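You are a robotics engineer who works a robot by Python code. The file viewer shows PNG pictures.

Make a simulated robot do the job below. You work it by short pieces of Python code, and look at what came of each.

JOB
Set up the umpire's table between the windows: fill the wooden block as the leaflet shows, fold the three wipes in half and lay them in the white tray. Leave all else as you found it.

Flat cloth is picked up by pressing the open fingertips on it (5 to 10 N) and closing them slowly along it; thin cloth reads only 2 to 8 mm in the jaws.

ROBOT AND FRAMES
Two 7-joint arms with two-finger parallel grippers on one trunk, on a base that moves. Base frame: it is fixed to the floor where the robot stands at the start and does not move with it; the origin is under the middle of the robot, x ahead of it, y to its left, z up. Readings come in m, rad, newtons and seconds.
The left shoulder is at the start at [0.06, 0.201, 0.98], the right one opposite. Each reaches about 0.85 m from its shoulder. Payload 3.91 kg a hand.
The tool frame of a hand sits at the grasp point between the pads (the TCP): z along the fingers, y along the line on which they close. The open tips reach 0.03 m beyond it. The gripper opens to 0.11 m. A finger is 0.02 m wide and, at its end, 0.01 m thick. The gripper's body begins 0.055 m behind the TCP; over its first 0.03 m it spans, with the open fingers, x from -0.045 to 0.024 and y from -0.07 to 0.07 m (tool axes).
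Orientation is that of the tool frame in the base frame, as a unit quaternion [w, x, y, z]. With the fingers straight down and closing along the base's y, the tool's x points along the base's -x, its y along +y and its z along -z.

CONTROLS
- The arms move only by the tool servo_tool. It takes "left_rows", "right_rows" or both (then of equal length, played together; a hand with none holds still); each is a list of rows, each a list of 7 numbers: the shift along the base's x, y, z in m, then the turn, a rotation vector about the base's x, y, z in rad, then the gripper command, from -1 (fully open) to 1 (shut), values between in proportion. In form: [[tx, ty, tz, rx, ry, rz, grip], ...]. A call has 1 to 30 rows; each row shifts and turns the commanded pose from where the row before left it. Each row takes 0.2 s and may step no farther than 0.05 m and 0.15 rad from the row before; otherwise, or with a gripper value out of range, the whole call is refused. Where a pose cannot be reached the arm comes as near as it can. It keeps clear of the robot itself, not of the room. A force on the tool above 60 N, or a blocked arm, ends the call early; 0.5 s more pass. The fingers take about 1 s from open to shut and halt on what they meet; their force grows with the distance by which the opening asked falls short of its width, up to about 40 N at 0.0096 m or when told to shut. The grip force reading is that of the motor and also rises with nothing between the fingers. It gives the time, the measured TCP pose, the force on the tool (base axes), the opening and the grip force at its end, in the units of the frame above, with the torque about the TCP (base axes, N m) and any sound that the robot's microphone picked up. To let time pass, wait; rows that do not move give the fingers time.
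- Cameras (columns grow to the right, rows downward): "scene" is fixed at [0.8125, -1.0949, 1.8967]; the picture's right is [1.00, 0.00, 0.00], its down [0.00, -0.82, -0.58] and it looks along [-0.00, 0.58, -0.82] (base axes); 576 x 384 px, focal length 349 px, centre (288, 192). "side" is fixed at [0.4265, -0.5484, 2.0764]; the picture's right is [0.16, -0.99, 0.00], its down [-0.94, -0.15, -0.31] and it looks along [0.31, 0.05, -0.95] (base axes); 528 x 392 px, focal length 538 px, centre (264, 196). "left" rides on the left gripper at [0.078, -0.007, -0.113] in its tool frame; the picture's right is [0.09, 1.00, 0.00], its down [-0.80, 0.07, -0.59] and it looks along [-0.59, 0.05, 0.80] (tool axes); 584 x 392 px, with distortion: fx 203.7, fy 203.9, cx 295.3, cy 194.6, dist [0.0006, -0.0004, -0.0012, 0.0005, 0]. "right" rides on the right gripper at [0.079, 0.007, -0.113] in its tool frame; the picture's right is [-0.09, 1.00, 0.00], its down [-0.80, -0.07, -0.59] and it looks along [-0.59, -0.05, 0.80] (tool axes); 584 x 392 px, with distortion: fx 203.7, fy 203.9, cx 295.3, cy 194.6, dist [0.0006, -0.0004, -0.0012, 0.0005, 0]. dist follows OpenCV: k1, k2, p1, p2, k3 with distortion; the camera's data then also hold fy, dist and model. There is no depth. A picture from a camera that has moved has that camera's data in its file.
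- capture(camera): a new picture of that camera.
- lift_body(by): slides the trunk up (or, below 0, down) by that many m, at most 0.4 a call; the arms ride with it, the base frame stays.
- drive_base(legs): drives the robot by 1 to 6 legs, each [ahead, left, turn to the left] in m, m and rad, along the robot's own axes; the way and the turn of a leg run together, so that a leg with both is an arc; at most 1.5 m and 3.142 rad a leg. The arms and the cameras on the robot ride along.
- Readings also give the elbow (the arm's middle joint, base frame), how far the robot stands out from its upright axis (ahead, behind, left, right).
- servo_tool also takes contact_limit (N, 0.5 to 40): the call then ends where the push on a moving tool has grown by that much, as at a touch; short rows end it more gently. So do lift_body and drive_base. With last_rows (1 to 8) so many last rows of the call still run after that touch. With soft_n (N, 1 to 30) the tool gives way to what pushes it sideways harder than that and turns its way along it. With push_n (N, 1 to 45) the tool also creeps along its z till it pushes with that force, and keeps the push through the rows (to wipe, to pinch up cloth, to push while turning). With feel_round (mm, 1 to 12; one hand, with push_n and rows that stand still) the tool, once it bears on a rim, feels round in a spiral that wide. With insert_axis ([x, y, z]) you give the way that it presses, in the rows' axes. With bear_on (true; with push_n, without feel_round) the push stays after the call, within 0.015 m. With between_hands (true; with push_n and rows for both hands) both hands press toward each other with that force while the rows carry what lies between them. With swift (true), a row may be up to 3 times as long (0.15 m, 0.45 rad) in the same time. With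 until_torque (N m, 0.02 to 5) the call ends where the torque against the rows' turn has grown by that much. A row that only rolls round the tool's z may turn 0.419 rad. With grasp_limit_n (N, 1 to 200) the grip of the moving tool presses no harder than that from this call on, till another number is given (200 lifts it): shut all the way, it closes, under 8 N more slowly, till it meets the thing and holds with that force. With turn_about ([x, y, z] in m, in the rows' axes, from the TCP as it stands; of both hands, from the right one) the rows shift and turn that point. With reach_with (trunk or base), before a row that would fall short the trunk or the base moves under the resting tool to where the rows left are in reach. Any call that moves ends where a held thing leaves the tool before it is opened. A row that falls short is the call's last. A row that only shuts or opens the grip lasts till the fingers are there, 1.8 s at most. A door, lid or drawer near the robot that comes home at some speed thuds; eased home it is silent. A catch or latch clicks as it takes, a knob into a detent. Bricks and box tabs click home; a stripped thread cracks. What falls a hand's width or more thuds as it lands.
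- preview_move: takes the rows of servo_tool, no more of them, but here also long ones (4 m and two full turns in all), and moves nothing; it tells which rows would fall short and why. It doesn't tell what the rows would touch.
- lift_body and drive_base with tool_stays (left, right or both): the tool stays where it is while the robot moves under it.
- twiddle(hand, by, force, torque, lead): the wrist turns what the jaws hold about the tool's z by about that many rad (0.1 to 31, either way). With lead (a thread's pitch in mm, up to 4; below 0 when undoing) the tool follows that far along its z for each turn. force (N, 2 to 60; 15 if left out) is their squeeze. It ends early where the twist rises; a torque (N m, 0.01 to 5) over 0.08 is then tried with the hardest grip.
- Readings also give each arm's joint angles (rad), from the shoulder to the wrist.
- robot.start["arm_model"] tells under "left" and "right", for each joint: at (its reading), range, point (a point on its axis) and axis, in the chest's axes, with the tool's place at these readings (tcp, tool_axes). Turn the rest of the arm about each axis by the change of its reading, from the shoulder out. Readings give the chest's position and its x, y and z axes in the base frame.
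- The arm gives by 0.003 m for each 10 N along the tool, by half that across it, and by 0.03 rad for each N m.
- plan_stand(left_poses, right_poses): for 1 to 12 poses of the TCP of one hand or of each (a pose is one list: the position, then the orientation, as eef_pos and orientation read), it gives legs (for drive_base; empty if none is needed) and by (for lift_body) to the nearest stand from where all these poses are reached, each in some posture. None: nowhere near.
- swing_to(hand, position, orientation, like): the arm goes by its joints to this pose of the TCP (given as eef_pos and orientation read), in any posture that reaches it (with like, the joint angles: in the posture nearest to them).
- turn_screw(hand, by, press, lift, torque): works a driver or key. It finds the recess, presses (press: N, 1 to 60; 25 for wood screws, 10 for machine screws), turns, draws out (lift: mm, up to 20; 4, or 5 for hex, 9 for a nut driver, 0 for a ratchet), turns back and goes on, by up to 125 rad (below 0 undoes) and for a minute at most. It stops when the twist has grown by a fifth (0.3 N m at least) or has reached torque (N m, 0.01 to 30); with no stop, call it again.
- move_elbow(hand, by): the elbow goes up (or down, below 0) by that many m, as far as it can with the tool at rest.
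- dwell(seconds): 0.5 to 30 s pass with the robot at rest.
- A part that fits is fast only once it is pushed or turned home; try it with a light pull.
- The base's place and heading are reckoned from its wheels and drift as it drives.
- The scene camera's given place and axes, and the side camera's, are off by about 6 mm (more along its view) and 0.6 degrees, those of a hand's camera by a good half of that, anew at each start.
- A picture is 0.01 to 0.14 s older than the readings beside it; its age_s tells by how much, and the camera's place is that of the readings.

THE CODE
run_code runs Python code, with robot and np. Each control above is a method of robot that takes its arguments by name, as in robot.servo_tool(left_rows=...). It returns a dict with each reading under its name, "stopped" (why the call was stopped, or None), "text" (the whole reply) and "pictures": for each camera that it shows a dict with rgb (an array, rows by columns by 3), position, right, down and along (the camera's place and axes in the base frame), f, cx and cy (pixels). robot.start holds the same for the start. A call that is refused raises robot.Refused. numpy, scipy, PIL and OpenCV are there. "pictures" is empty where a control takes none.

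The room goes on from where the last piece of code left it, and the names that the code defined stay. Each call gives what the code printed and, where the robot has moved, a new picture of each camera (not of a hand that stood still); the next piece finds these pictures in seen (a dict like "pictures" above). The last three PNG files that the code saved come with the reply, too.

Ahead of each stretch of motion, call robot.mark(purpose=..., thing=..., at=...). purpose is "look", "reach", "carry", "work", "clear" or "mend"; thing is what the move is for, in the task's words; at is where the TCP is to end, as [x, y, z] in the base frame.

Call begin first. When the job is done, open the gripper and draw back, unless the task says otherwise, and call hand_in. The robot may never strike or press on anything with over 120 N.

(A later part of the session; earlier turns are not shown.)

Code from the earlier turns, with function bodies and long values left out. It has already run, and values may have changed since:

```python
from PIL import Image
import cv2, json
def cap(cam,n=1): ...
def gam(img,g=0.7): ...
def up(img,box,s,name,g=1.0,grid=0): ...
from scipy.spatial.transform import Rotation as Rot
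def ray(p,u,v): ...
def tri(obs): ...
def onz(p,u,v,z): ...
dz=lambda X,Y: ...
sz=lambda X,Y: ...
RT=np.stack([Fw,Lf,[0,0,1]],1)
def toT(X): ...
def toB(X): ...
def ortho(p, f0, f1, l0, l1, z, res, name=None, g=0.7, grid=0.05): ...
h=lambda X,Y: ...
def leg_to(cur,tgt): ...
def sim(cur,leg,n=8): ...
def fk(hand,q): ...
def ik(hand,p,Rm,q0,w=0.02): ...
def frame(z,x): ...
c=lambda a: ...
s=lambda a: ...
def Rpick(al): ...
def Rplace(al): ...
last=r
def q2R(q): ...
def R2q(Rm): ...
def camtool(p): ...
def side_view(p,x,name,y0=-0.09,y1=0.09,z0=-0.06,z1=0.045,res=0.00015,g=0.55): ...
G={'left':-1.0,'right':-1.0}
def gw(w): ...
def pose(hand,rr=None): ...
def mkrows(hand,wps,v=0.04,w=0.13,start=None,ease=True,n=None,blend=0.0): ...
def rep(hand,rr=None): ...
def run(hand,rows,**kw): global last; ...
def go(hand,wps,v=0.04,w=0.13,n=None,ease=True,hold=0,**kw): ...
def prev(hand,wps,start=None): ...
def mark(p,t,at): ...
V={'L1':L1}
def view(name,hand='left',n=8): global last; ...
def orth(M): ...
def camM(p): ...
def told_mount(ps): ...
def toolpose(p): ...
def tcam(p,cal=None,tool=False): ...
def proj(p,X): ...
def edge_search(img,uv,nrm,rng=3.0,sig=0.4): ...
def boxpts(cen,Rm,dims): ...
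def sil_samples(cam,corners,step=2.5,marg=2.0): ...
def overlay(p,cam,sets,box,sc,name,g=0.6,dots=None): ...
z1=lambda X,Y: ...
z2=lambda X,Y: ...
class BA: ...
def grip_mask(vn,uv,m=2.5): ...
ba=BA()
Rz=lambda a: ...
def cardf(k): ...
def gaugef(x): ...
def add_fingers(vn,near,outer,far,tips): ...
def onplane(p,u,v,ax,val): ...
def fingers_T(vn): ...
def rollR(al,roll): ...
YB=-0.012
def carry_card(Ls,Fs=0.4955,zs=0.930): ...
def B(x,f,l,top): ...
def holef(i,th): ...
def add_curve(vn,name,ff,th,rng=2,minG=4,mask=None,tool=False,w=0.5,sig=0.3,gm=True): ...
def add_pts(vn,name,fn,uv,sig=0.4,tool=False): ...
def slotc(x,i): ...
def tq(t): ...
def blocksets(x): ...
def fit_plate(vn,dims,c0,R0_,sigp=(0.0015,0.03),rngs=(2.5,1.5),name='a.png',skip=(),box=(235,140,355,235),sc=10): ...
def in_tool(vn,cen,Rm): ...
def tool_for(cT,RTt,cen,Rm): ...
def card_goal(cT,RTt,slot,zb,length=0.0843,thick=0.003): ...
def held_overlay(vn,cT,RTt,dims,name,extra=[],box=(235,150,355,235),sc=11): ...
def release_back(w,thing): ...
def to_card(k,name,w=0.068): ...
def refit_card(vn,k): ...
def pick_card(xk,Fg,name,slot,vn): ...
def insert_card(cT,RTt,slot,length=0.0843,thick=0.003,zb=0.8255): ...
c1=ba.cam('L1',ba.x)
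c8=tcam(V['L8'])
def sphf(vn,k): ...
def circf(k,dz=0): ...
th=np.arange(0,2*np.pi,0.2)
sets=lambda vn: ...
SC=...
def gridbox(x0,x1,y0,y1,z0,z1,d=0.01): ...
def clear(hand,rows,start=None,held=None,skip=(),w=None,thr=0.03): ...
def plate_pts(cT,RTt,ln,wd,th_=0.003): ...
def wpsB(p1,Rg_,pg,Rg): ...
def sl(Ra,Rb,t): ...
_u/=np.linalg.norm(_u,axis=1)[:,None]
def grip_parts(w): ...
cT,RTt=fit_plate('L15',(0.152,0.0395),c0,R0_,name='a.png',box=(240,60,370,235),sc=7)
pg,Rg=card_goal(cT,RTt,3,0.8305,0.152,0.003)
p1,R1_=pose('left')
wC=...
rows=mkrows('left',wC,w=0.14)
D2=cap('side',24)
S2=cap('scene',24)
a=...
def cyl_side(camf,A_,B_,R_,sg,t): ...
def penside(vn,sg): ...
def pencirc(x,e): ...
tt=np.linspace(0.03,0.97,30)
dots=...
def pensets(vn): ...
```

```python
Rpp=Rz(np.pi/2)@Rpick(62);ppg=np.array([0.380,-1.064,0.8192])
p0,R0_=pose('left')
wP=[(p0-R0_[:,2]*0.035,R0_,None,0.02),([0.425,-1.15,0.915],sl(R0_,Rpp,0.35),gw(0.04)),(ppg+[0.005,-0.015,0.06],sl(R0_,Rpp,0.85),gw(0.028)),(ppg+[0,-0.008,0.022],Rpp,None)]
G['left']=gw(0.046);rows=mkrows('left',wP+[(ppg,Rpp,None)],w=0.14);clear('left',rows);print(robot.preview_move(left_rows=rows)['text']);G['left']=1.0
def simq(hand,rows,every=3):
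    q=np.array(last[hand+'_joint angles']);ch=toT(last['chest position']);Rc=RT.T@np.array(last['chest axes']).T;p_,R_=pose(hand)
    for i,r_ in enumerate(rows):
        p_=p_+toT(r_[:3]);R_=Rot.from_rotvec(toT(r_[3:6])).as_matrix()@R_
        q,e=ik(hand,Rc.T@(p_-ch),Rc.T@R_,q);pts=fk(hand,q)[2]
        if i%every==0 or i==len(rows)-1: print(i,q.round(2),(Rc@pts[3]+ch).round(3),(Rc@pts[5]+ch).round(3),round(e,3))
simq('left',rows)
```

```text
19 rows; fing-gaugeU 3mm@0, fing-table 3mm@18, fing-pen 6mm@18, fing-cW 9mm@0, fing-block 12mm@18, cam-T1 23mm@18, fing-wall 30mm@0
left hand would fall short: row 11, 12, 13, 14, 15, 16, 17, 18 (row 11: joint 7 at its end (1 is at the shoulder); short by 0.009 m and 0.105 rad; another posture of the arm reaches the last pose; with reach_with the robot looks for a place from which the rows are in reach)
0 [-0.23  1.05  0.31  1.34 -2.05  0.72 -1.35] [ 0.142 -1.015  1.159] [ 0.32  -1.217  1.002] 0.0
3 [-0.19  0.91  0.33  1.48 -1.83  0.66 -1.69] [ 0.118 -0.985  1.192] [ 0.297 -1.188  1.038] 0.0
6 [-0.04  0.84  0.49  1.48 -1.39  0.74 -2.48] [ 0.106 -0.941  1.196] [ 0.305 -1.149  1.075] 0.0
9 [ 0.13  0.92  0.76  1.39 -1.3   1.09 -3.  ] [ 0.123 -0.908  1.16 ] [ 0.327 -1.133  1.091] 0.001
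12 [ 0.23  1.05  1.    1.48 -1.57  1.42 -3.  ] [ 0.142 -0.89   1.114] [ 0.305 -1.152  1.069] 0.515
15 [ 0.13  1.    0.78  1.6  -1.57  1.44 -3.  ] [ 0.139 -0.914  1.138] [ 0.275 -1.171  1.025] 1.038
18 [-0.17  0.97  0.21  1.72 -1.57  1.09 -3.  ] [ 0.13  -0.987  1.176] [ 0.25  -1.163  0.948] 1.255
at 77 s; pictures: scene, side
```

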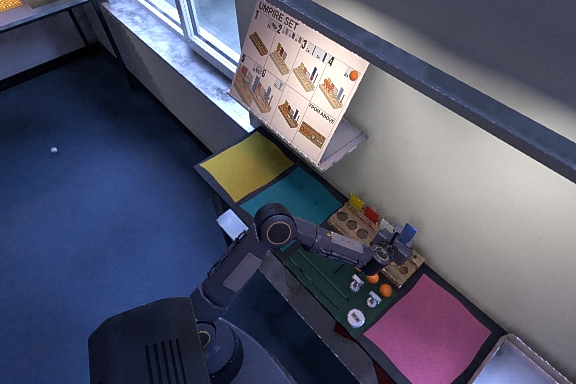

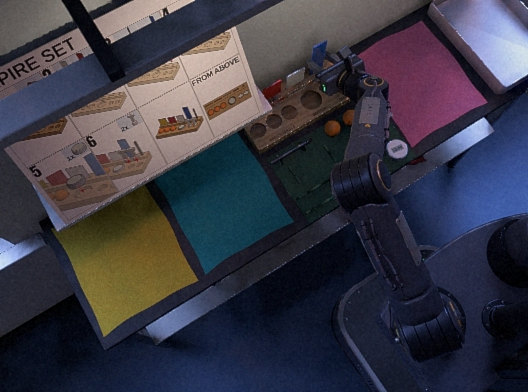

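```python
al=50
Rpp=frame([0,c(al),-s(al)],[0,1,1])
lowd=0.03*s(al)+0.01*c(al);lowl=0.03*c(al)-0.01*s(al)
ppg=np.array([0.380,-1.058-lowl,0.7885+lowd]);print(ppg)
wP=[(p0-R0_[:,2]*0.035,R0_,None,0.02),([0.425,-1.16,0.915],sl(R0_,Rpp,0.35),gw(0.04)),(ppg+[0.005,-0.012,0.06],sl(R0_,Rpp,0.85),gw(0.028)),(ppg+[0,-0.005,0.022],Rpp,None)]
G['left']=gw(0.046);rows=mkrows('left',wP+[(ppg,Rpp,None)],w=0.14);clear('left',rows);print(robot.preview_move(left_rows=rows)['text']);G['left']=1.0
penA=Rpp.T@(np.array([0.38,-0.9828,0.798])-ppg);penB=Rpp.T@(np.array([0.38,-1.107,0.798])-ppg)
hole=B(ba.x,ba.x['sl'][0],ba.x['sl'][8],1)[0];print(hole)
Rpl=Rz(YB)@Rpick(90-al);print(Rpl@(penA-penB))
ppl=hole+[0,0,0.006]-Rpl@penA;print(ppl)
wQ=[(ppg+[0,0,0.025],Rpp,None,0.012),([0.385,-1.085,0.90],sl(Rpp,Rpl,0.2),None),([0.40,-1.15,0.965],sl(Rpp,Rpl,0.55),None),([0.44,-1.25,0.96],sl(Rpp,Rpl,0.9),None),(ppl+[-0.015,0,0.02],Rpl,None),(ppl,Rpl,None,0.012)]
rows2=mkrows('left',wQ+[(ppl-[0,0,0.04],Rpl,None)],start=(ppg,Rpp),w=0.14)
penpts=penA+(penB-penA)*np.linspace(0,1,20)[:,None]
clear('left',rows2,start=(ppg,Rpp),held=penpts,w=0.01,skip=('pen',))
simq('left',rows+rows2,4)
```

```text
[ 0.38   -1.0696  0.8179]
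15 rows; fing-gaugeU 3mm@0, fing-table 4mm@14, fing-pen 6mm@14, fing-cW 9mm@0, body-b1 11mm@14, fing-block 11mm@14, body-T1 18mm@14, body-block 23mm@14, fing-wall 30mm@0
every row is in reach
[ 0.5275 -1.2769  0.8234]
[ 0.     -0.     -0.1242]
[ 0.5076 -1.2767  0.9163]
22 rows; held-ledge -18mm@21, held-block -13mm@21, held-table 4mm@21, fing-table 6mm@0, body-b1 12mm@0, fing-gaugeU 18mm@20, body-T1 20mm@0, fing-block 20mm@0, cam-T2 23mm@21, fing-wall 25mm@20, body-block 25mm@0, fing-ledge 26mm@21, body-gaugeU 29mm@21, cam-T1 30mm@21
0 [-0.23  1.05  0.31  1.34 -2.05  0.72 -1.35] [ 0.142 -1.015  1.159] [ 0.319 -1.217  1.002] 0.0
4 [-0.28  0.96  0.33  1.47 -1.82  1.04 -1.19] [ 0.122 -1.016  1.187] [ 0.281 -1.233  1.03 ] 0.0
8 [-0.28  1.01  0.33  1.35 -1.52  1.37 -1.02] [ 0.13  -1.023  1.177] [ 0.304 -1.238  1.034] 0.0
12 [-0.21  1.12  0.32  1.14 -1.26  1.6  -0.83] [ 0.152 -1.02   1.141] [ 0.363 -1.212  1.014] 0.0
16 [-0.18  1.18  0.31  1.07 -1.21  1.63 -0.77] [ 0.162 -1.019  1.121] [ 0.38  -1.201  0.992] 0.0
20 [-0.15  0.99  0.4   1.12 -1.08  1.54 -0.5 ] [ 0.135 -0.987  1.169] [ 0.37  -1.176  1.087] 0.0
24 [-0.16  0.86  0.46  1.19 -1.    1.32 -0.06] [ 0.11  -0.973  1.2  ] [ 0.341 -1.175  1.144] 0.0
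28 [-0.25  0.85  0.41  1.27 -1.1   1.    0.53] [ 0.101 -0.991  1.211] [ 0.314 -1.207  1.137] 0.0
32 [-0.41  1.04  0.23  1.13 -1.4   0.76  1.26] [ 0.123 -1.06   1.18 ] [ 0.329 -1.27   1.076] 0.0
36 [-0.4   1.19  0.16  1.05 -1.5   0.67  1.4 ] [ 0.144 -1.082  1.14 ] [ 0.351 -1.275  1.008] 0.0
at 77 s; pictures: scene, side
```

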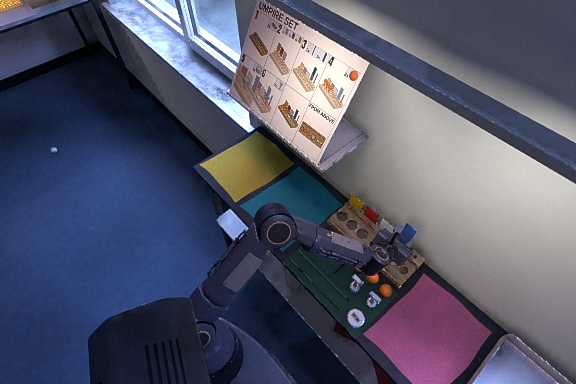

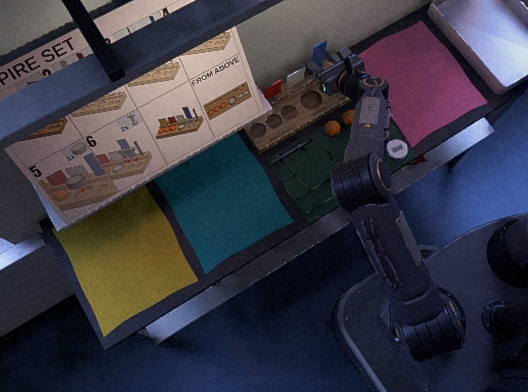

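```python
al=52
Rpp=frame([0,c(al),-s(al)],[0,1,1])
lowd=0.03*s(al)+0.01*c(al);lowl=0.03*c(al)-0.01*s(al)
ppg=np.array([0.380,-1.057-lowl,0.7885+lowd])
wP=[(p0-R0_[:,2]*0.035,R0_,None,0.02),([0.425,-1.16,0.915],sl(R0_,Rpp,0.35),gw(0.04)),(ppg+[0.005,-0.012,0.06],sl(R0_,Rpp,0.85),gw(0.028)),(ppg+[0,-0.005,0.022],Rpp,None)]
release_back(0.046,'blue gauge')
mark('reach','pen',ppg)
go('left',wP,w=0.14)
p=view('L17');overlay(p,tcam(p),pensets('L17')+fingers_T('L17'),(230,40,370,235),6,'a.png',0.5)
```

```text
left t 78.2 p [ 0.5044 -1.2197  0.894 ] z [ 0.8635 -0.0112 -0.5043] x [ 0.5042 -0.0082  0.8635] F [-0.2731 -0.1594  0.    ] Tq [ 0.033   0.0376 -0.01  ] open 0.0461 gf 0.0 
   q [-0.222, 1.07, 0.305, 1.316, -2.047, 0.707, -1.361] elb [ 0.1444 -1.016   1.155 ] chest [-0.2038 -1.2109  0.9797] stop: None
    ["left joints allow a turn about the tool's z of: [3.316, -5.061]"]
left t 81.7 p [ 0.3799 -1.0727  0.8406] z [ 0.0026  0.6226 -0.7826] x [0.0006 0.7826 0.6226] F [ 0.0183 -0.2823  0.7   ] Tq [-0.0084  0.0207  0.01  ] open 0.0281 gf 0.1 
   q [-0.188, 1.15, 0.309, 1.087, -1.18, 1.614, -0.78] elb [ 0.1579 -1.0172  1.129 ] chest [-0.2039 -1.2108  0.9795] stop: None
    ["left joints allow a turn about the tool's z of: [2.269, -4.712]"]
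at 82 s; pictures: scene, left, side, a.png
```

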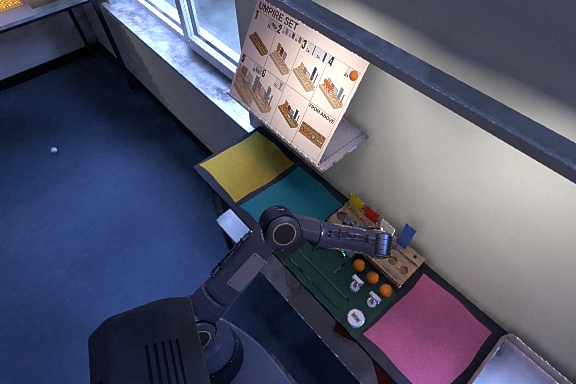

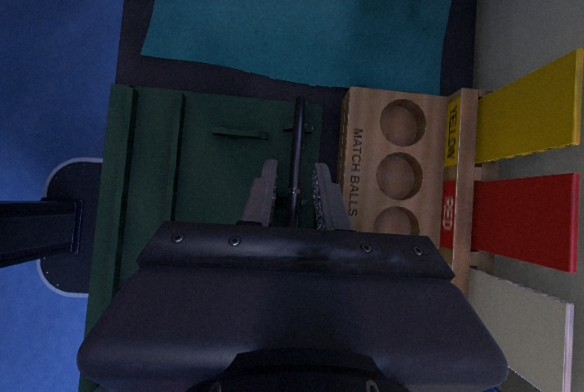

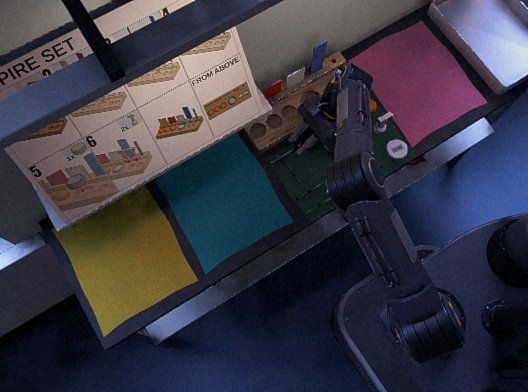

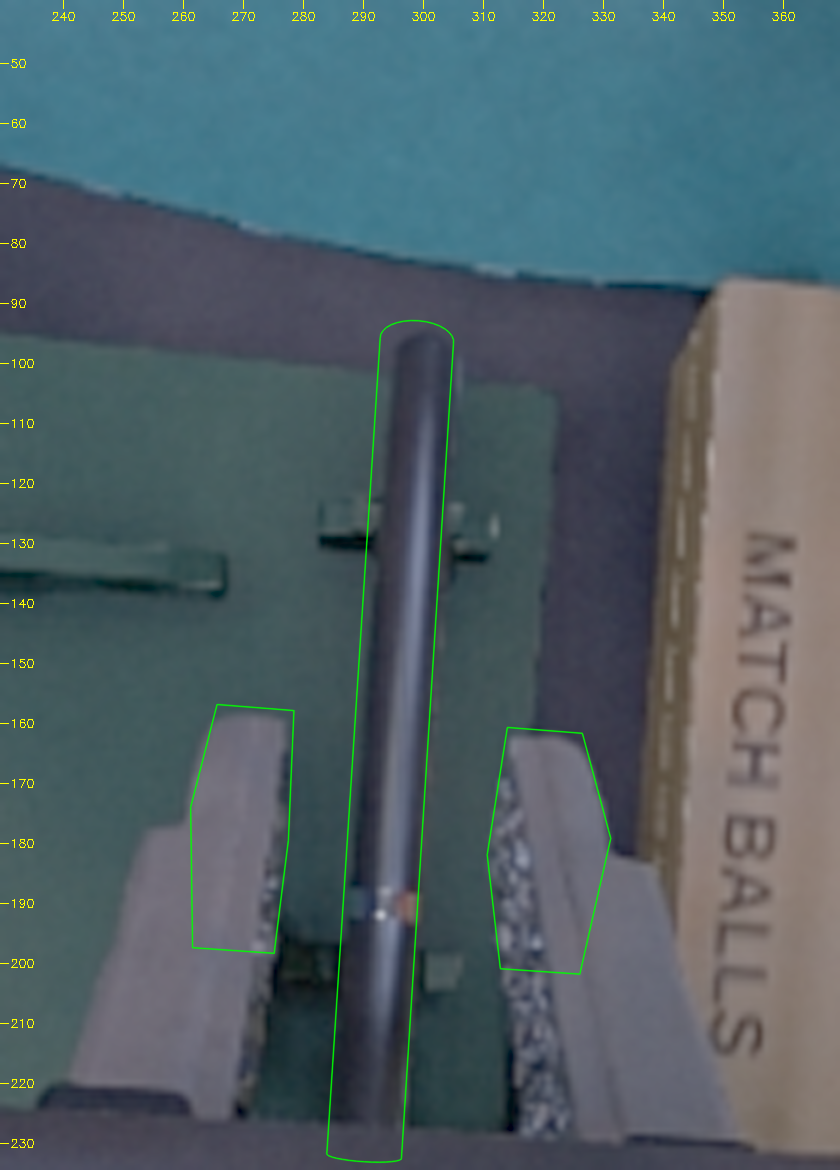

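```python
c17=tcam(V['L17']);print(onz(c17,299.8,97.3,0.798),onz(c17,293.7,190.3,0.798),onz(c17,302,201.5,0.794))
ppg[0]=0.3808
go('left',[(ppg,Rpp,gw(0.020))],v=0.006,contact_limit=5)
if not last['stopped']: run('left',[[0,0,0,0,0,0,1.0]],grasp_limit_n=20)
p=view('L18');up(p,(250,70,350,235),7,'a.png',0.5,10)
```

```text
[ 0.3807 -0.9833  0.798 ] [ 0.3807 -1.0692  0.798 ] [ 0.3892 -1.0788  0.794 ]
left t 83.1 p [ 0.3813 -1.0681  0.8181] z [-0.0013  0.6176 -0.7865] x [0.0011 0.7865 0.6176] F [-0.1229 -0.2914  0.2   ] Tq [0.0282 0.0018 0.01  ] open 0.0211 gf 0.1 
   q [-0.171, 1.182, 0.295, 1.091, -1.185, 1.574, -0.764] elb [ 0.1628 -1.0162  1.118 ] chest [-0.2037 -1.2108  0.9795] stop: None
    ["left joints allow a turn about the tool's z of: [2.269, -4.712]"]
left t 84.2 p [ 0.3809 -1.0674  0.8185] z [-0.0013  0.6102 -0.7922] x [0.0021 0.7922 0.6102] F [ 0.0365 -0.5645  0.2   ] Tq [0.0555 0.0178 0.    ] open 0.0098 gf 21.1 
   q [-0.166, 1.175, 0.298, 1.094, -1.18, 1.569, -0.768] elb [ 0.1626 -1.0134  1.12  ] chest [-0.2037 -1.2108  0.9795] stop: None
    ["left joints allow a turn about the tool's z of: [2.269, -4.712]"]
at 84 s; pictures: scene, left, side, a.png
```

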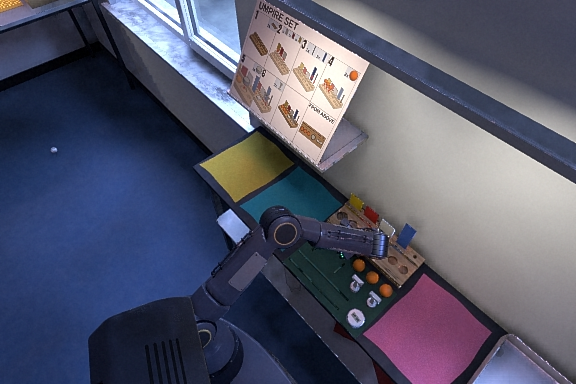

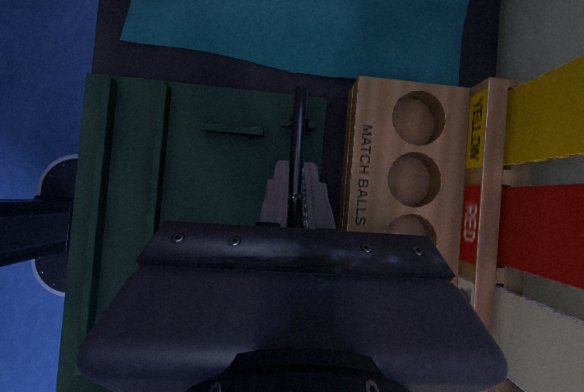

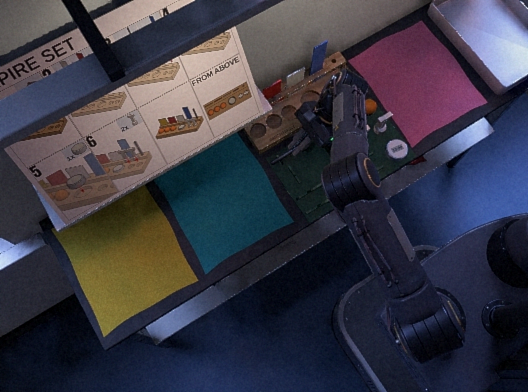

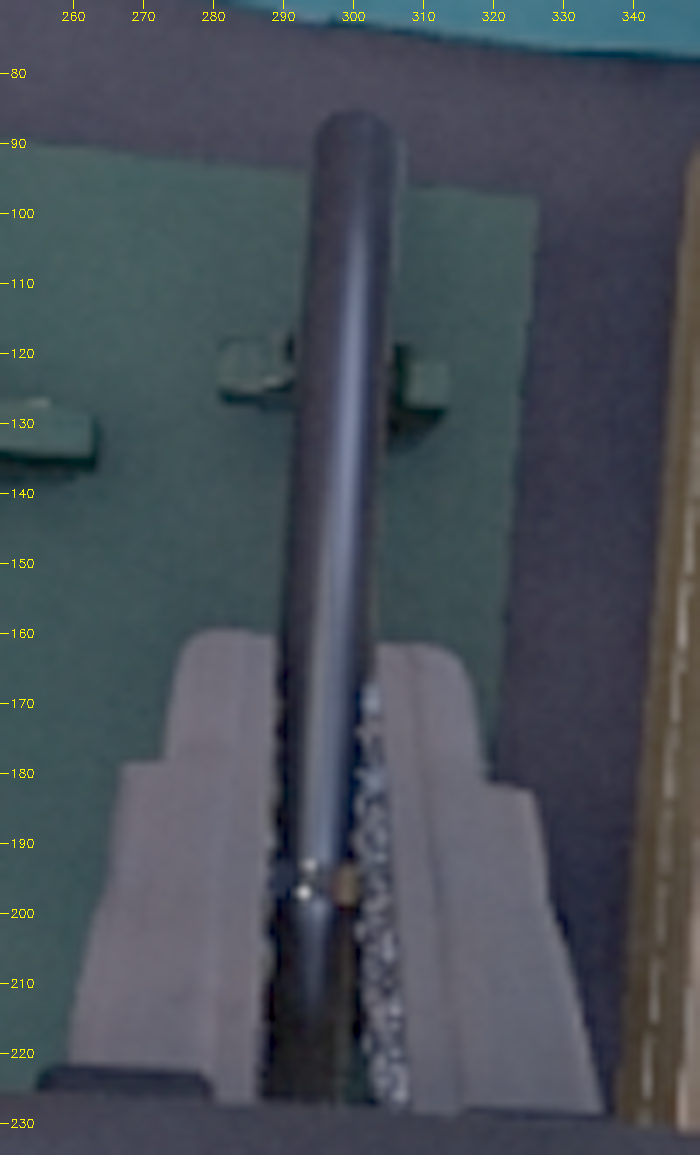

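```python
for vn in('L17','L18'): ba.par('dv_'+vn,np.zeros(6),[0.0005]*3+[0.0015]*3)
ba.terms=[t for t in ba.terms if not t['name'].startswith('pen')]
ba.par('pen',[0.3803,-0.9828,0.7975,0.3800,-1.107,0.7975,0.005],[0.002,0.002,0.003,0.002,0.002,0.003,0.00005])
for vn in('L2','L3','L8','L11','L14','L15','L1'):
    cm=ba.cam(vn,ba.x);pa=cyl_side(cm['position'],ba.x['pen'][:3],ba.x['pen'][3:6],0.005,1,[0.5]);pb=cyl_side(cm['position'],ba.x['pen'][:3],ba.x['pen'][3:6],0.005,-1,[0.5])
    sg=1 if pa[0,0]>pb[0,0] else -1
    e=add_curve(vn,'pen',penside(vn,sg),tt,1.8,minG=3,w=0.4)
    if len(e)>3:
        zz=[]
        for u,v in e:
            o,d=ray(cm,u,v);n=np.cross(d,[0,1,0]);n/=np.linalg.norm(n)
            if n[2]<0:n=-n
            zz.append((n@o-0.005-n[0]*0.3803)/n[2])
        print(vn,len(e),np.median(zz),np.std(zz),n)
overlay(V['L8'],c8,pensets('L8'),(260,205,355,230),14,'a.png',0.5)
overlay(V['L15'],ba.cam('L15',ba.x),pensets('L15'),(330,80,450,215),8,'b.png',0.45)
```

```text
L2 6 0.7976967676022144 0.0002596159556519867 [ 0.3777 -0.      0.9259]
L8 6 0.7974370892994961 5.017782053530875e-06 [ 0.2891 -0.      0.9573]
L14 25 0.7966638191315422 0.0014717130464001265 [ 0.8337 -0.      0.5522]
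L15 21 0.7970284539799369 0.0010360016956518644 [ 0.7642 -0.      0.645 ]
L1 15 0.7957463144756983 0.0016672687873342024 [ 0.8734 -0.      0.4871]
at 84 s; pictures: a.png, b.png
```

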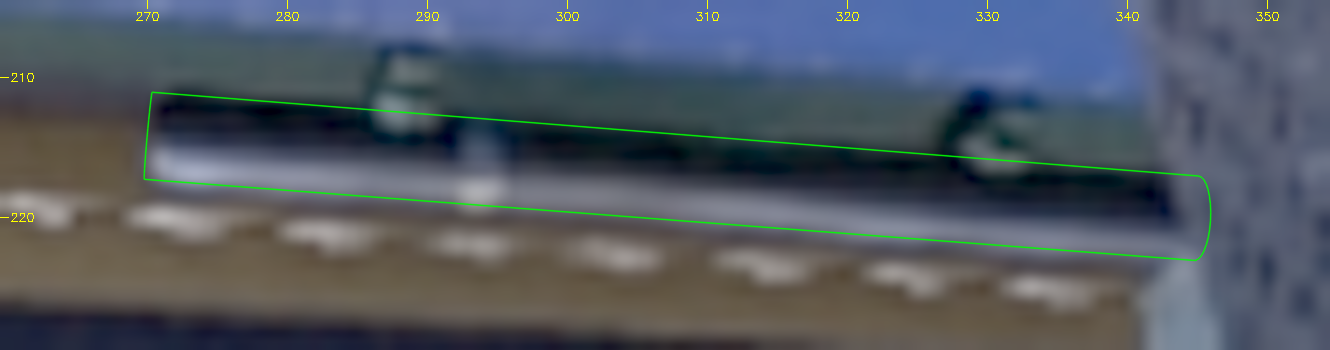

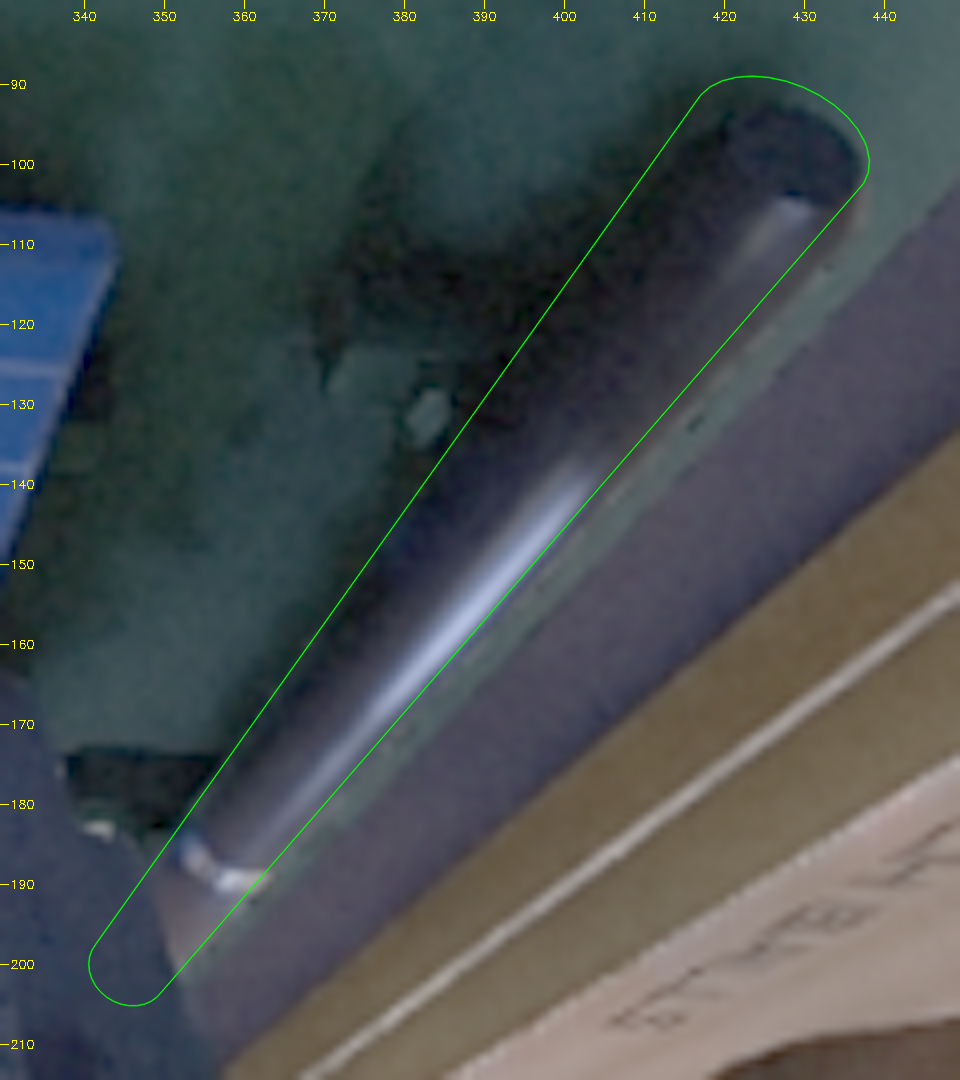

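```python
c18=tcam(V['L18']);t,Rt=toolpose(V['L18'])
A_=onz(c18,300.4,88.2,0.798);Rg_=onz(c18,294.3,195.5,0.798);print(A_,Rg_)
penA=Rt.T@(A_-t);pd=Rt.T@(Rg_-A_);pd/=np.linalg.norm(pd);penB=penA+pd*0.1242;print(penA,pd)
def pen_goal(h):
    R0_=Rz(YB)@Rpick(90-al);d=R0_@pd;ax=np.cross(d,[0,0,1]);Rr=Rot.from_rotvec(ax).as_matrix()@R0_
    return hole+[0,0,h]-Rr@penA,Rr
hole=B(ba.x,ba.x['sl'][0],ba.x['sl'][8],1)[0]+[0,-0.0007,0]
ppl,Rpl=pen_goal(0.006);p1,R1_=pose('left')
wQ=[(p1+[0,0,0.025],R1_,None,0.012),([0.385,-1.085,0.90],sl(R1_,Rpl,0.2),None),([0.40,-1.15,0.96],sl(R1_,Rpl,0.55),None),([0.44,-1.25,0.96],sl(R1_,Rpl,0.9),None),(ppl+[-0.015,0,0.02],Rpl,None),(ppl,Rpl,None,0.012)]
penpts=penA+(penB-penA)*np.linspace(0,1,20)[:,None]
clear('left',mkrows('left',wQ+[(ppl-[0,0,0.04],Rpl,None)],w=0.14),held=penpts,w=0.01,skip=('pen',))
rows=mkrows('left',wQ,w=0.14);tx=robot.preview_move(left_rows=rows)['text'];print(tx)
assert 'every row' in tx
mark('carry','pen',ppl-[0,0,0.036])
run('left',rows)
def pen_overlay(vn,name):
    t,Rt=toolpose(V[vn]);A_=t+Rt@penA;print('tip',A_,'hole',hole)
    overlay(V[vn],tcam(V[vn]),blocksets(ba.x)+[(A_+0.004*np.stack([np.cos(th),np.sin(th),0*th],1),False)],(260,55,340,125),12,name,0.55)
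p=view('L19');pen_overlay('L19','a.png');up(p,(260,55,340,125),12,'b.png',0.55,10)
```

```text
[ 0.3803 -0.9831  0.798 ] [ 0.3813 -1.0696  0.798 ]
[ 0.0543 -0.0006  0.0676] [-0.793   0.0118 -0.6091]
22 rows; held-ledge -18mm@21, held-block -13mm@21, held-table 4mm@21, fing-table 6mm@0, cam-T2 16mm@21, body-b1 17mm@0, fing-block 20mm@0, fing-gaugeU 20mm@20, fing-ledge 24mm@21, fing-wall 25mm@20, cam-T1 25mm@21, body-T1 26mm@0, cam-b3 26mm@21, cam-b2 27mm@21, body-block 29mm@0
every row is in reach
left t 89.2 p [ 0.507  -1.2784  0.9131] z [ 0.7902 -0.0008 -0.6128] x [-0.6128  0.0107 -0.7902] F [-0.198  -0.2254 -0.1   ] Tq [0.0471 0.0385 0.02  ] open 0.0098 gf 21.4 
   q [-0.436, 1.127, 0.141, 1.066, -1.477, 0.688, 1.386] elb [ 0.1316 -1.082   1.16  ] chest [-0.2038 -1.2112  0.9799] stop: None
    ["left joints allow a turn about the tool's z of: [4.363, -1.571]"]
tip [ 0.5271 -1.2784  0.8288] hole [ 0.5275 -1.2776  0.8234]
at 89 s; pictures: scene, left, side, a.png, b.png
```

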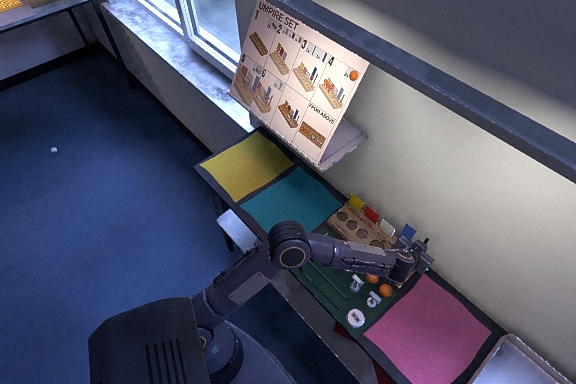

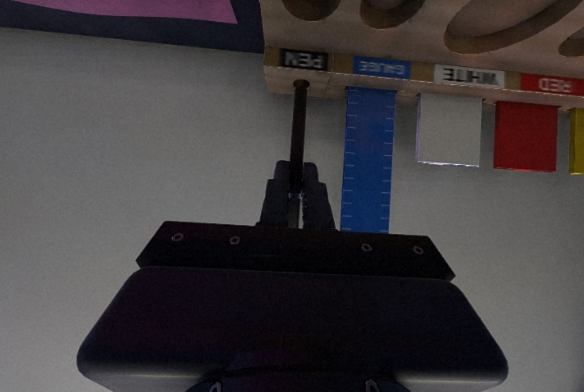

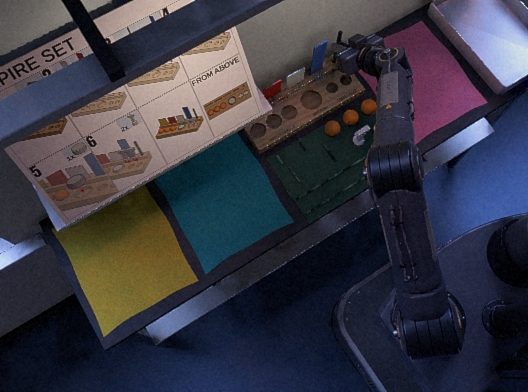

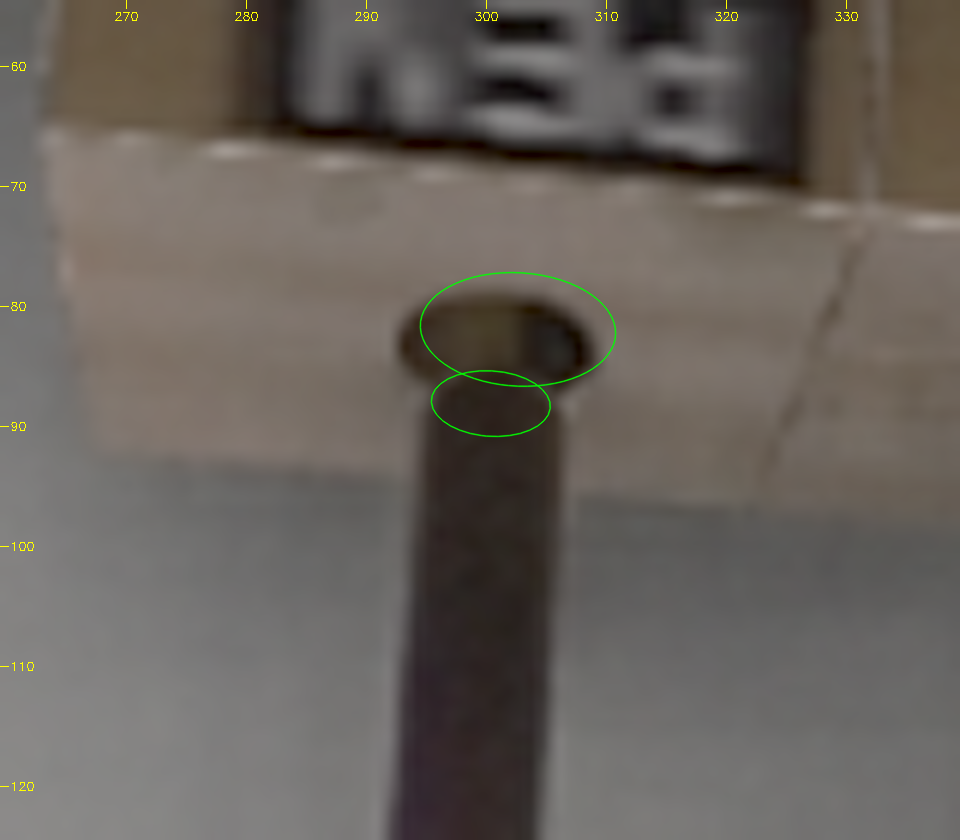

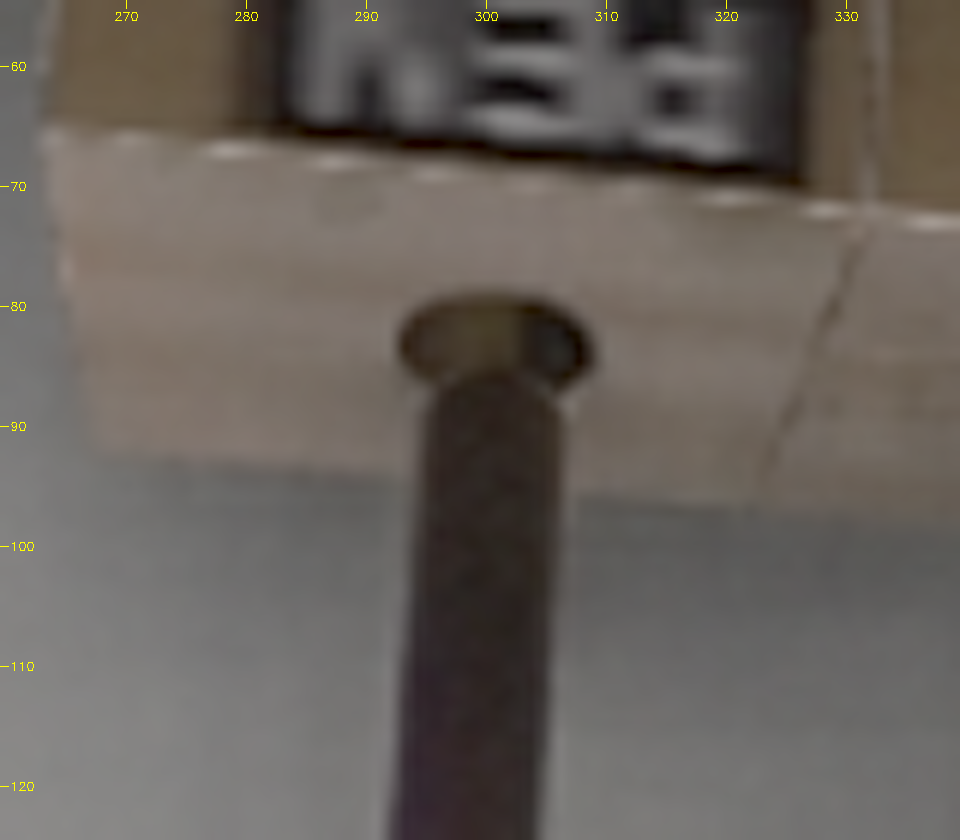

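```python
ba.par('dv_L19',np.zeros(6),[0.0008]*3+[0.002]*3)
for rg in(3,1.5):
    dots=[]
    dots+=add_curve('L19','h6',lambda t:holef(6,t),th,rg,mask=lambda uv:uv[:,1]>85.5,gm=False)
    for i in(3,4,5): dots+=add_curve('L19','h%d'%i,lambda t,i=i:holef(i,t),np.arange(0,6.28,0.12),rg)
    add_pts('L19','c',lambda x:np.vstack([B(x,x['bd'][1],x['bd'][3],1),B(x,x['bd'][2],x['bd'][3],1)]),[(262.8,66.0),(267.0,92.5)],0.5)
    ba.solve(free=['dv_L19'],verbose=False)
print(ba.x['dv_L19'],ba.sd['dv_L19'])
cm=ba.cam('L19',ba.x);overlay(V['L19'],cm,blocksets(ba.x),(250,0,584,120),4,'a.png',0.55,dots)
t,Rt=toolpose(V['L19']);d=ba.x['dv_L19'];print('tip in block frame',t+Rot.from_rotvec(d[3:]).as_matrix()@Rt@penA+d[:3],'hole',B(ba.x,ba.x['sl'][0],ba.x['sl'][8],1)[0])
```

```text
[-0.0004  0.0009 -0.0015  0.0004 -0.0013  0.0001] [0.0003 0.0002 0.0002 0.0013 0.0018 0.0015]
tip in block frame [ 0.5268 -1.2775  0.8273] hole [ 0.5275 -1.2769  0.8234]
at 89 s; pictures: a.png
```

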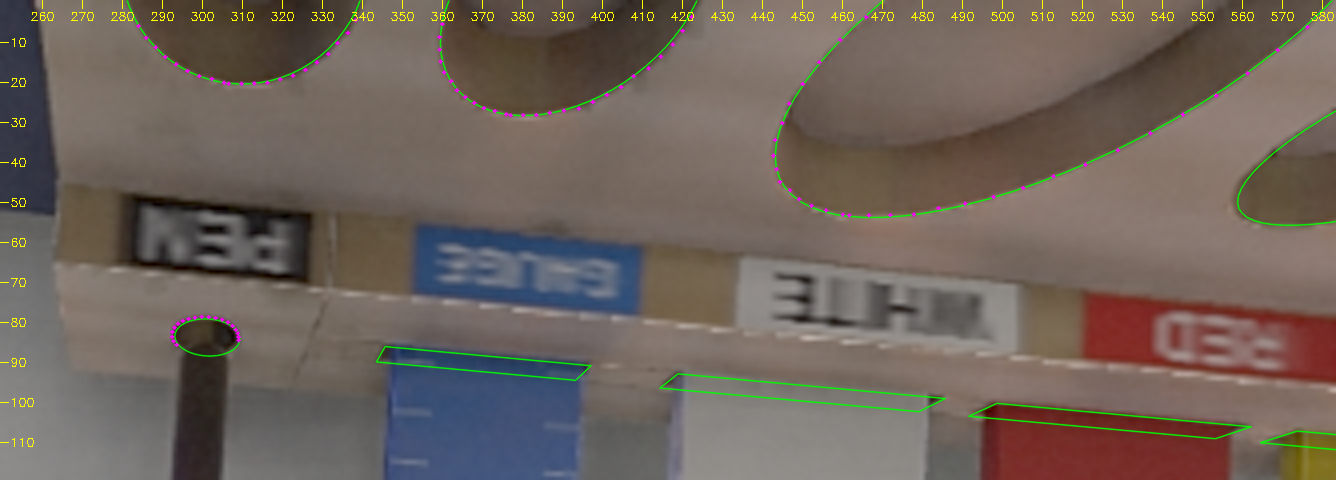

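```python
rows=[[*map(float,toB([0.0007,0.0002,-0.002])),0,0,0,1.0]]+[[0,0,-0.004,0,0,0,1.0]]*10
run('left',rows,contact_limit=2.5)
t,Rt=pose('left');print('tip',t+Rt@penA)
```

```text
left t 91.9 p [ 0.5081 -1.2784  0.8815] z [ 0.7902 -0.0008 -0.6128] x [-0.6128  0.0107 -0.7902] F [-0.0386 -0.4985  0.5   ] Tq [0.0414 0.0169 0.03  ] open 0.0098 gf 21.8 
   q [-0.428, 1.176, 0.122, 1.075, -1.546, 0.658, 1.475] elb [ 0.139  -1.0872  1.146 ] chest [-0.2038 -1.2111  0.9793] stop: stopped in row 11 (left hand): the force on the tool changed by as much as was asked; the commanded pose now lies on the row's line, as far along as the tool got
    ["left joints allow a turn about the tool's z of: [4.363, -1.571]", "stopped in row 11 (left hand): the force on the tool changed by as much as was asked; the commanded pose now lies on the row's line, as far along as the tool got"]
tip [ 0.5282 -1.2785  0.7972]
at 92 s; pictures: scene, left, side
```

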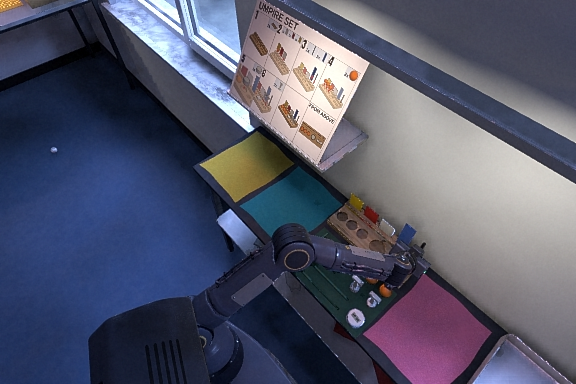

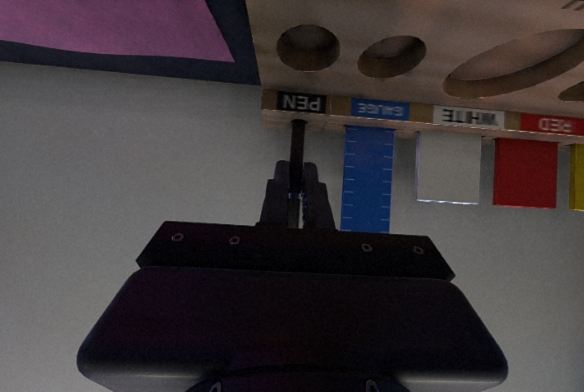

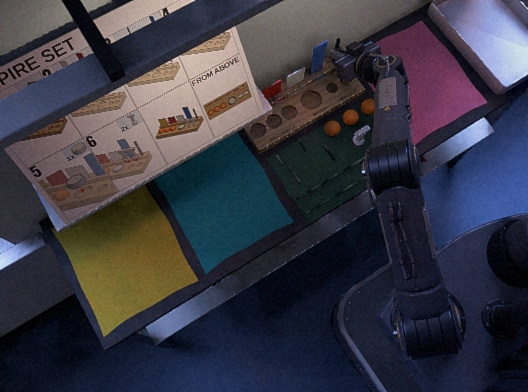

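```python
SC['penU']=(0.521,0.536,-1.285,-1.270,0.8,0.921);SC.pop('pen')
for rg in(2,1.5):
    for vn,ks in {'L1':('b1','b2','b3'),'L2':('b1',),'L5':('b3',),'L8':('b3',),'L14':('b1',)}.items():
        for k in ks: add_curve(vn,k,sphf(vn,k),th,rg,minG=8,w=0.4,gm=vn!='L5',mask=(lambda uv:uv[:,0]<508) if vn=='L5' else None)
    ba.solve(free=['b1','b2','b3','br'],verbose=False)
print([ba.x[k] for k in('b1','b2','b3','br')])
HO=[B(ba.x,0.,ba.x['hL'][i],0)[0] for i in range(6)];print(np.array(HO))
sets=[(holef(i,th)(ba.x),False) for i in range(3)]+[(holef(i,th)(ba.x)-[0,0,0.012],False) for i in range(3)]
overlay(V['L18'],tcam(V['L18']),sets,(380,80,460,235),6,'a.png',0.55)
sets=[(holef(i,th)(ba.x),False) for i in(3,4,5)]+[(holef(i,th)(ba.x)-[0,0,0.012],False) for i in(3,4,5)]
view('L20',n=4);overlay(V['L20'],tcam(V['L20']),sets,(260,0,584,110),4,'b.png',0.55)
def armclear(hand,rows,q=None,start=None,rad=0.05):
    q=np.array(last[hand+'_joint angles']) if q is None else q;ch=toT(last['chest position']);Rc=RT.T@np.array(last['chest axes']).T;p_,R_=start if start is not None else pose(hand);best=(1,);me=0
    for i,r_ in enumerate(rows):
        p_=p_+toT(r_[:3]);R_=Rot.from_rotvec(toT(r_[3:6])).as_matrix()@R_
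        q,e=ik(hand,Rc.T@(p_-ch),Rc.T@R_,q);pts=fk(hand,q)[2];me=max(me,e)
        a=Rc@pts[4]+ch;b=Rc@pts[5]+ch;X=a+(b-a)*np.linspace(-0.4,1,12)[:,None];bb=SC['shelf']
        d=np.linalg.norm(np.maximum(np.maximum(np.array(bb[0::2])-X,X-np.array(bb[1::2])),0),axis=1).min()-rad
        if d<best[0]: best=(d,i)
    print('forearm-shelf',best,'ik err',round(me,3),'q end',q.round(2));return q
bT=np.array([0.003,0,0.0245])
ballpts=bT+0.02*_u[:120]
def ball_wps(k,hi,Rb,p0,R0_):
    pb=ba.x[k]-Rb@bT;ph=HO[hi]+[0,0,0.008]-Rb@bT
    w1=[(pb+[0,0,0.045],Rb,gw(0.05)),(pb,Rb,None,0.015)]
    w2=[(pb+[0,0,0.032],Rb,None,0.02),((pb+ph)/2+[0,0,0.04],Rb,None),(ph+[-0.005,-0.005,0.022],Rb,None),(ph,Rb,None,0.008)]
    return pb,ph,w1,w2
for yaw,a_ in[(55,70),(60,75),(50,65)]:
    Rb=Rz(np.radians(yaw))@Rpick(a_);print('---',yaw,a_)
    for k,hi in(('b1',0),('b2',1),('b3',2)):
        pb,ph,w1,w2=ball_wps(k,hi,Rb,None,None);st=(pb+[0,0,0.045],Rb)
        rows=mkrows('left',w1+w2,start=st);clear('left',rows,start=st,w=0.05,skip=(k,)+(('b1',) if k!='b1' else ())+(('b2',) if k=='b3' else ()));armclear('left',rows,start=st)
```

```text
[array([ 0.3747, -1.1676,  0.8052]), array([ 0.3754, -1.2256,  0.8038]), array([ 0.3732, -1.2831,  0.8049]), array([0.0198])]
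[[ 0.4732 -1.0028  0.8083]
 [ 0.4726 -1.0507  0.8083]
 [ 0.4719 -1.0978  0.8083]
 [ 0.4711 -1.1668  0.8083]
 [ 0.4702 -1.2337  0.8083]
 [ 0.4696 -1.2777  0.8083]]
--- 55 70
14 rows; fing-ledge 0mm@13, fing-block 0mm@13, fing-b2 6mm@3, body-cR 14mm@13, body-T1 15mm@3, fing-cY 16mm@13, fing-T1 17mm@3, fing-table 18mm@3, body-wall 20mm@13, body-cY 21mm@13
forearm-shelf (np.float64(0.01732224253480856), 10) ik err 0.0 q end [-0.03  1.07  0.21  0.94 -0.93  1.17  1.44]
14 rows; fing-block 0mm@13, fing-ledge 1mm@13, fing-T1 1mm@3, fing-b3 7mm@3, body-cR 14mm@13, body-cW 15mm@13, body-T2 15mm@3, fing-cR 16mm@13, body-T1 17mm@3, fing-table 18mm@3, body-wall 20mm@13, fing-T2 26mm@3, fing-cY 26mm@13
forearm-shelf (np.float64(0.05004541284598568), 13) ik err 0.0 q end [-0.1   1.12  0.24  0.9  -0.95  1.22  1.51]
14 rows; fing-T2 0mm@3, fing-block 0mm@13, fing-ledge 1mm@13, body-cW 14mm@13, fing-cR 16mm@13, fing-cW 17mm@13, body-T2 17mm@3, fing-table 20mm@3, body-wall 21mm@13, body-gaugeU 22mm@8, fing-T1 27mm@5, body-cR 28mm@13
forearm-shelf (np.float64(0.08136340850681457), 13) ik err 0.0 q end [-0.16  1.19  0.28  0.83 -0.98  1.28  1.56]
--- 60 75
14 rows; fing-ledge -0mm@13, fing-block 1mm@13, fing-b2 11mm@3, body-cR 12mm@13, body-wall 14mm@13, fing-cY 15mm@13, body-cY 18mm@13, fing-table 19mm@3, fing-T1 19mm@3, body-T1 19mm@3, fing-cR 30mm@13
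forearm-shelf (np.float64(0.004122614410266977), 10) ik err 0.0 q end [-0.    1.11  0.25  0.84 -0.86  1.26  1.44]
14 rows; fing-ledge 0mm@13, fing-block 1mm@13, fing-T1 3mm@3, fing-b3 11mm@3, body-cW 12mm@13, body-cR 12mm@13, body-wall 14mm@13, fing-cR 14mm@13, fing-table 18mm@3, body-T2 20mm@3, body-T1 21mm@3, fing-cY 24mm@13, body-cY 28mm@13, fing-T2 29mm@3
forearm-shelf (np.float64(0.03799959621088199), 12) ik err 0.0 q end [-0.07  1.16  0.28  0.8  -0.89  1.3   1.51]
14 rows; fing-block 1mm@13, fing-ledge 1mm@13, fing-T2 3mm@3, body-cW 12mm@13, body-wall 15mm@13, fing-cR 15mm@13, fing-cW 17mm@13, fing-table 21mm@3, body-T2 22mm@3, body-gaugeU 22mm@8, body-cR 23mm@13, fing-T1 28mm@5
forearm-shelf (np.float64(0.07039010808885003), 13) ik err 0.0 q end [-0.14  1.22  0.32  0.73 -0.92  1.35  1.56]
--- 50 65
14 rows; fing-block -0mm@13, fing-ledge 1mm@13, fing-b2 2mm@3, body-T1 10mm@3, fing-T1 13mm@3, fing-cY 17mm@13, body-cR 18mm@13, fing-table 18mm@3, cam-T2 19mm@3, body-cY 25mm@13, body-wall 27mm@13
forearm-shelf (np.float64(0.030565846625572587), 11) ik err 0.0 q end [-0.06  1.04  0.16  1.05 -1.    1.08  1.46]
14 rows; fing-T1 -1mm@2, fing-block -0mm@13, fing-ledge 2mm@13, fing-b3 2mm@3, body-T2 10mm@3, body-T1 12mm@3, fing-cR 17mm@13, fing-table 17mm@3, body-cR 18mm@13, body-cW 18mm@13, fing-T2 23mm@3, body-wall 28mm@13, fing-cY 29mm@13
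forearm-shelf (np.float64(0.06225091368103482), 13) ik err 0.0 q end [-0.13  1.09  0.19  1.   -1.02  1.14  1.53]
14 rows; fing-T2 -2mm@3, fing-block -0mm@13, fing-ledge 2mm@13, body-T2 13mm@3, fing-cR 17mm@13, body-cW 18mm@13, fing-cW 20mm@13, fing-table 20mm@3, body-gaugeU 23mm@8, fing-T1 26mm@5, body-wall 29mm@13
forearm-shelf (np.float64(0.09252136886864983), 13) ik err 0.0 q end [-0.19  1.15  0.23  0.93 -1.04  1.2   1.58]
at 92 s; pictures: a.png, b.png
```

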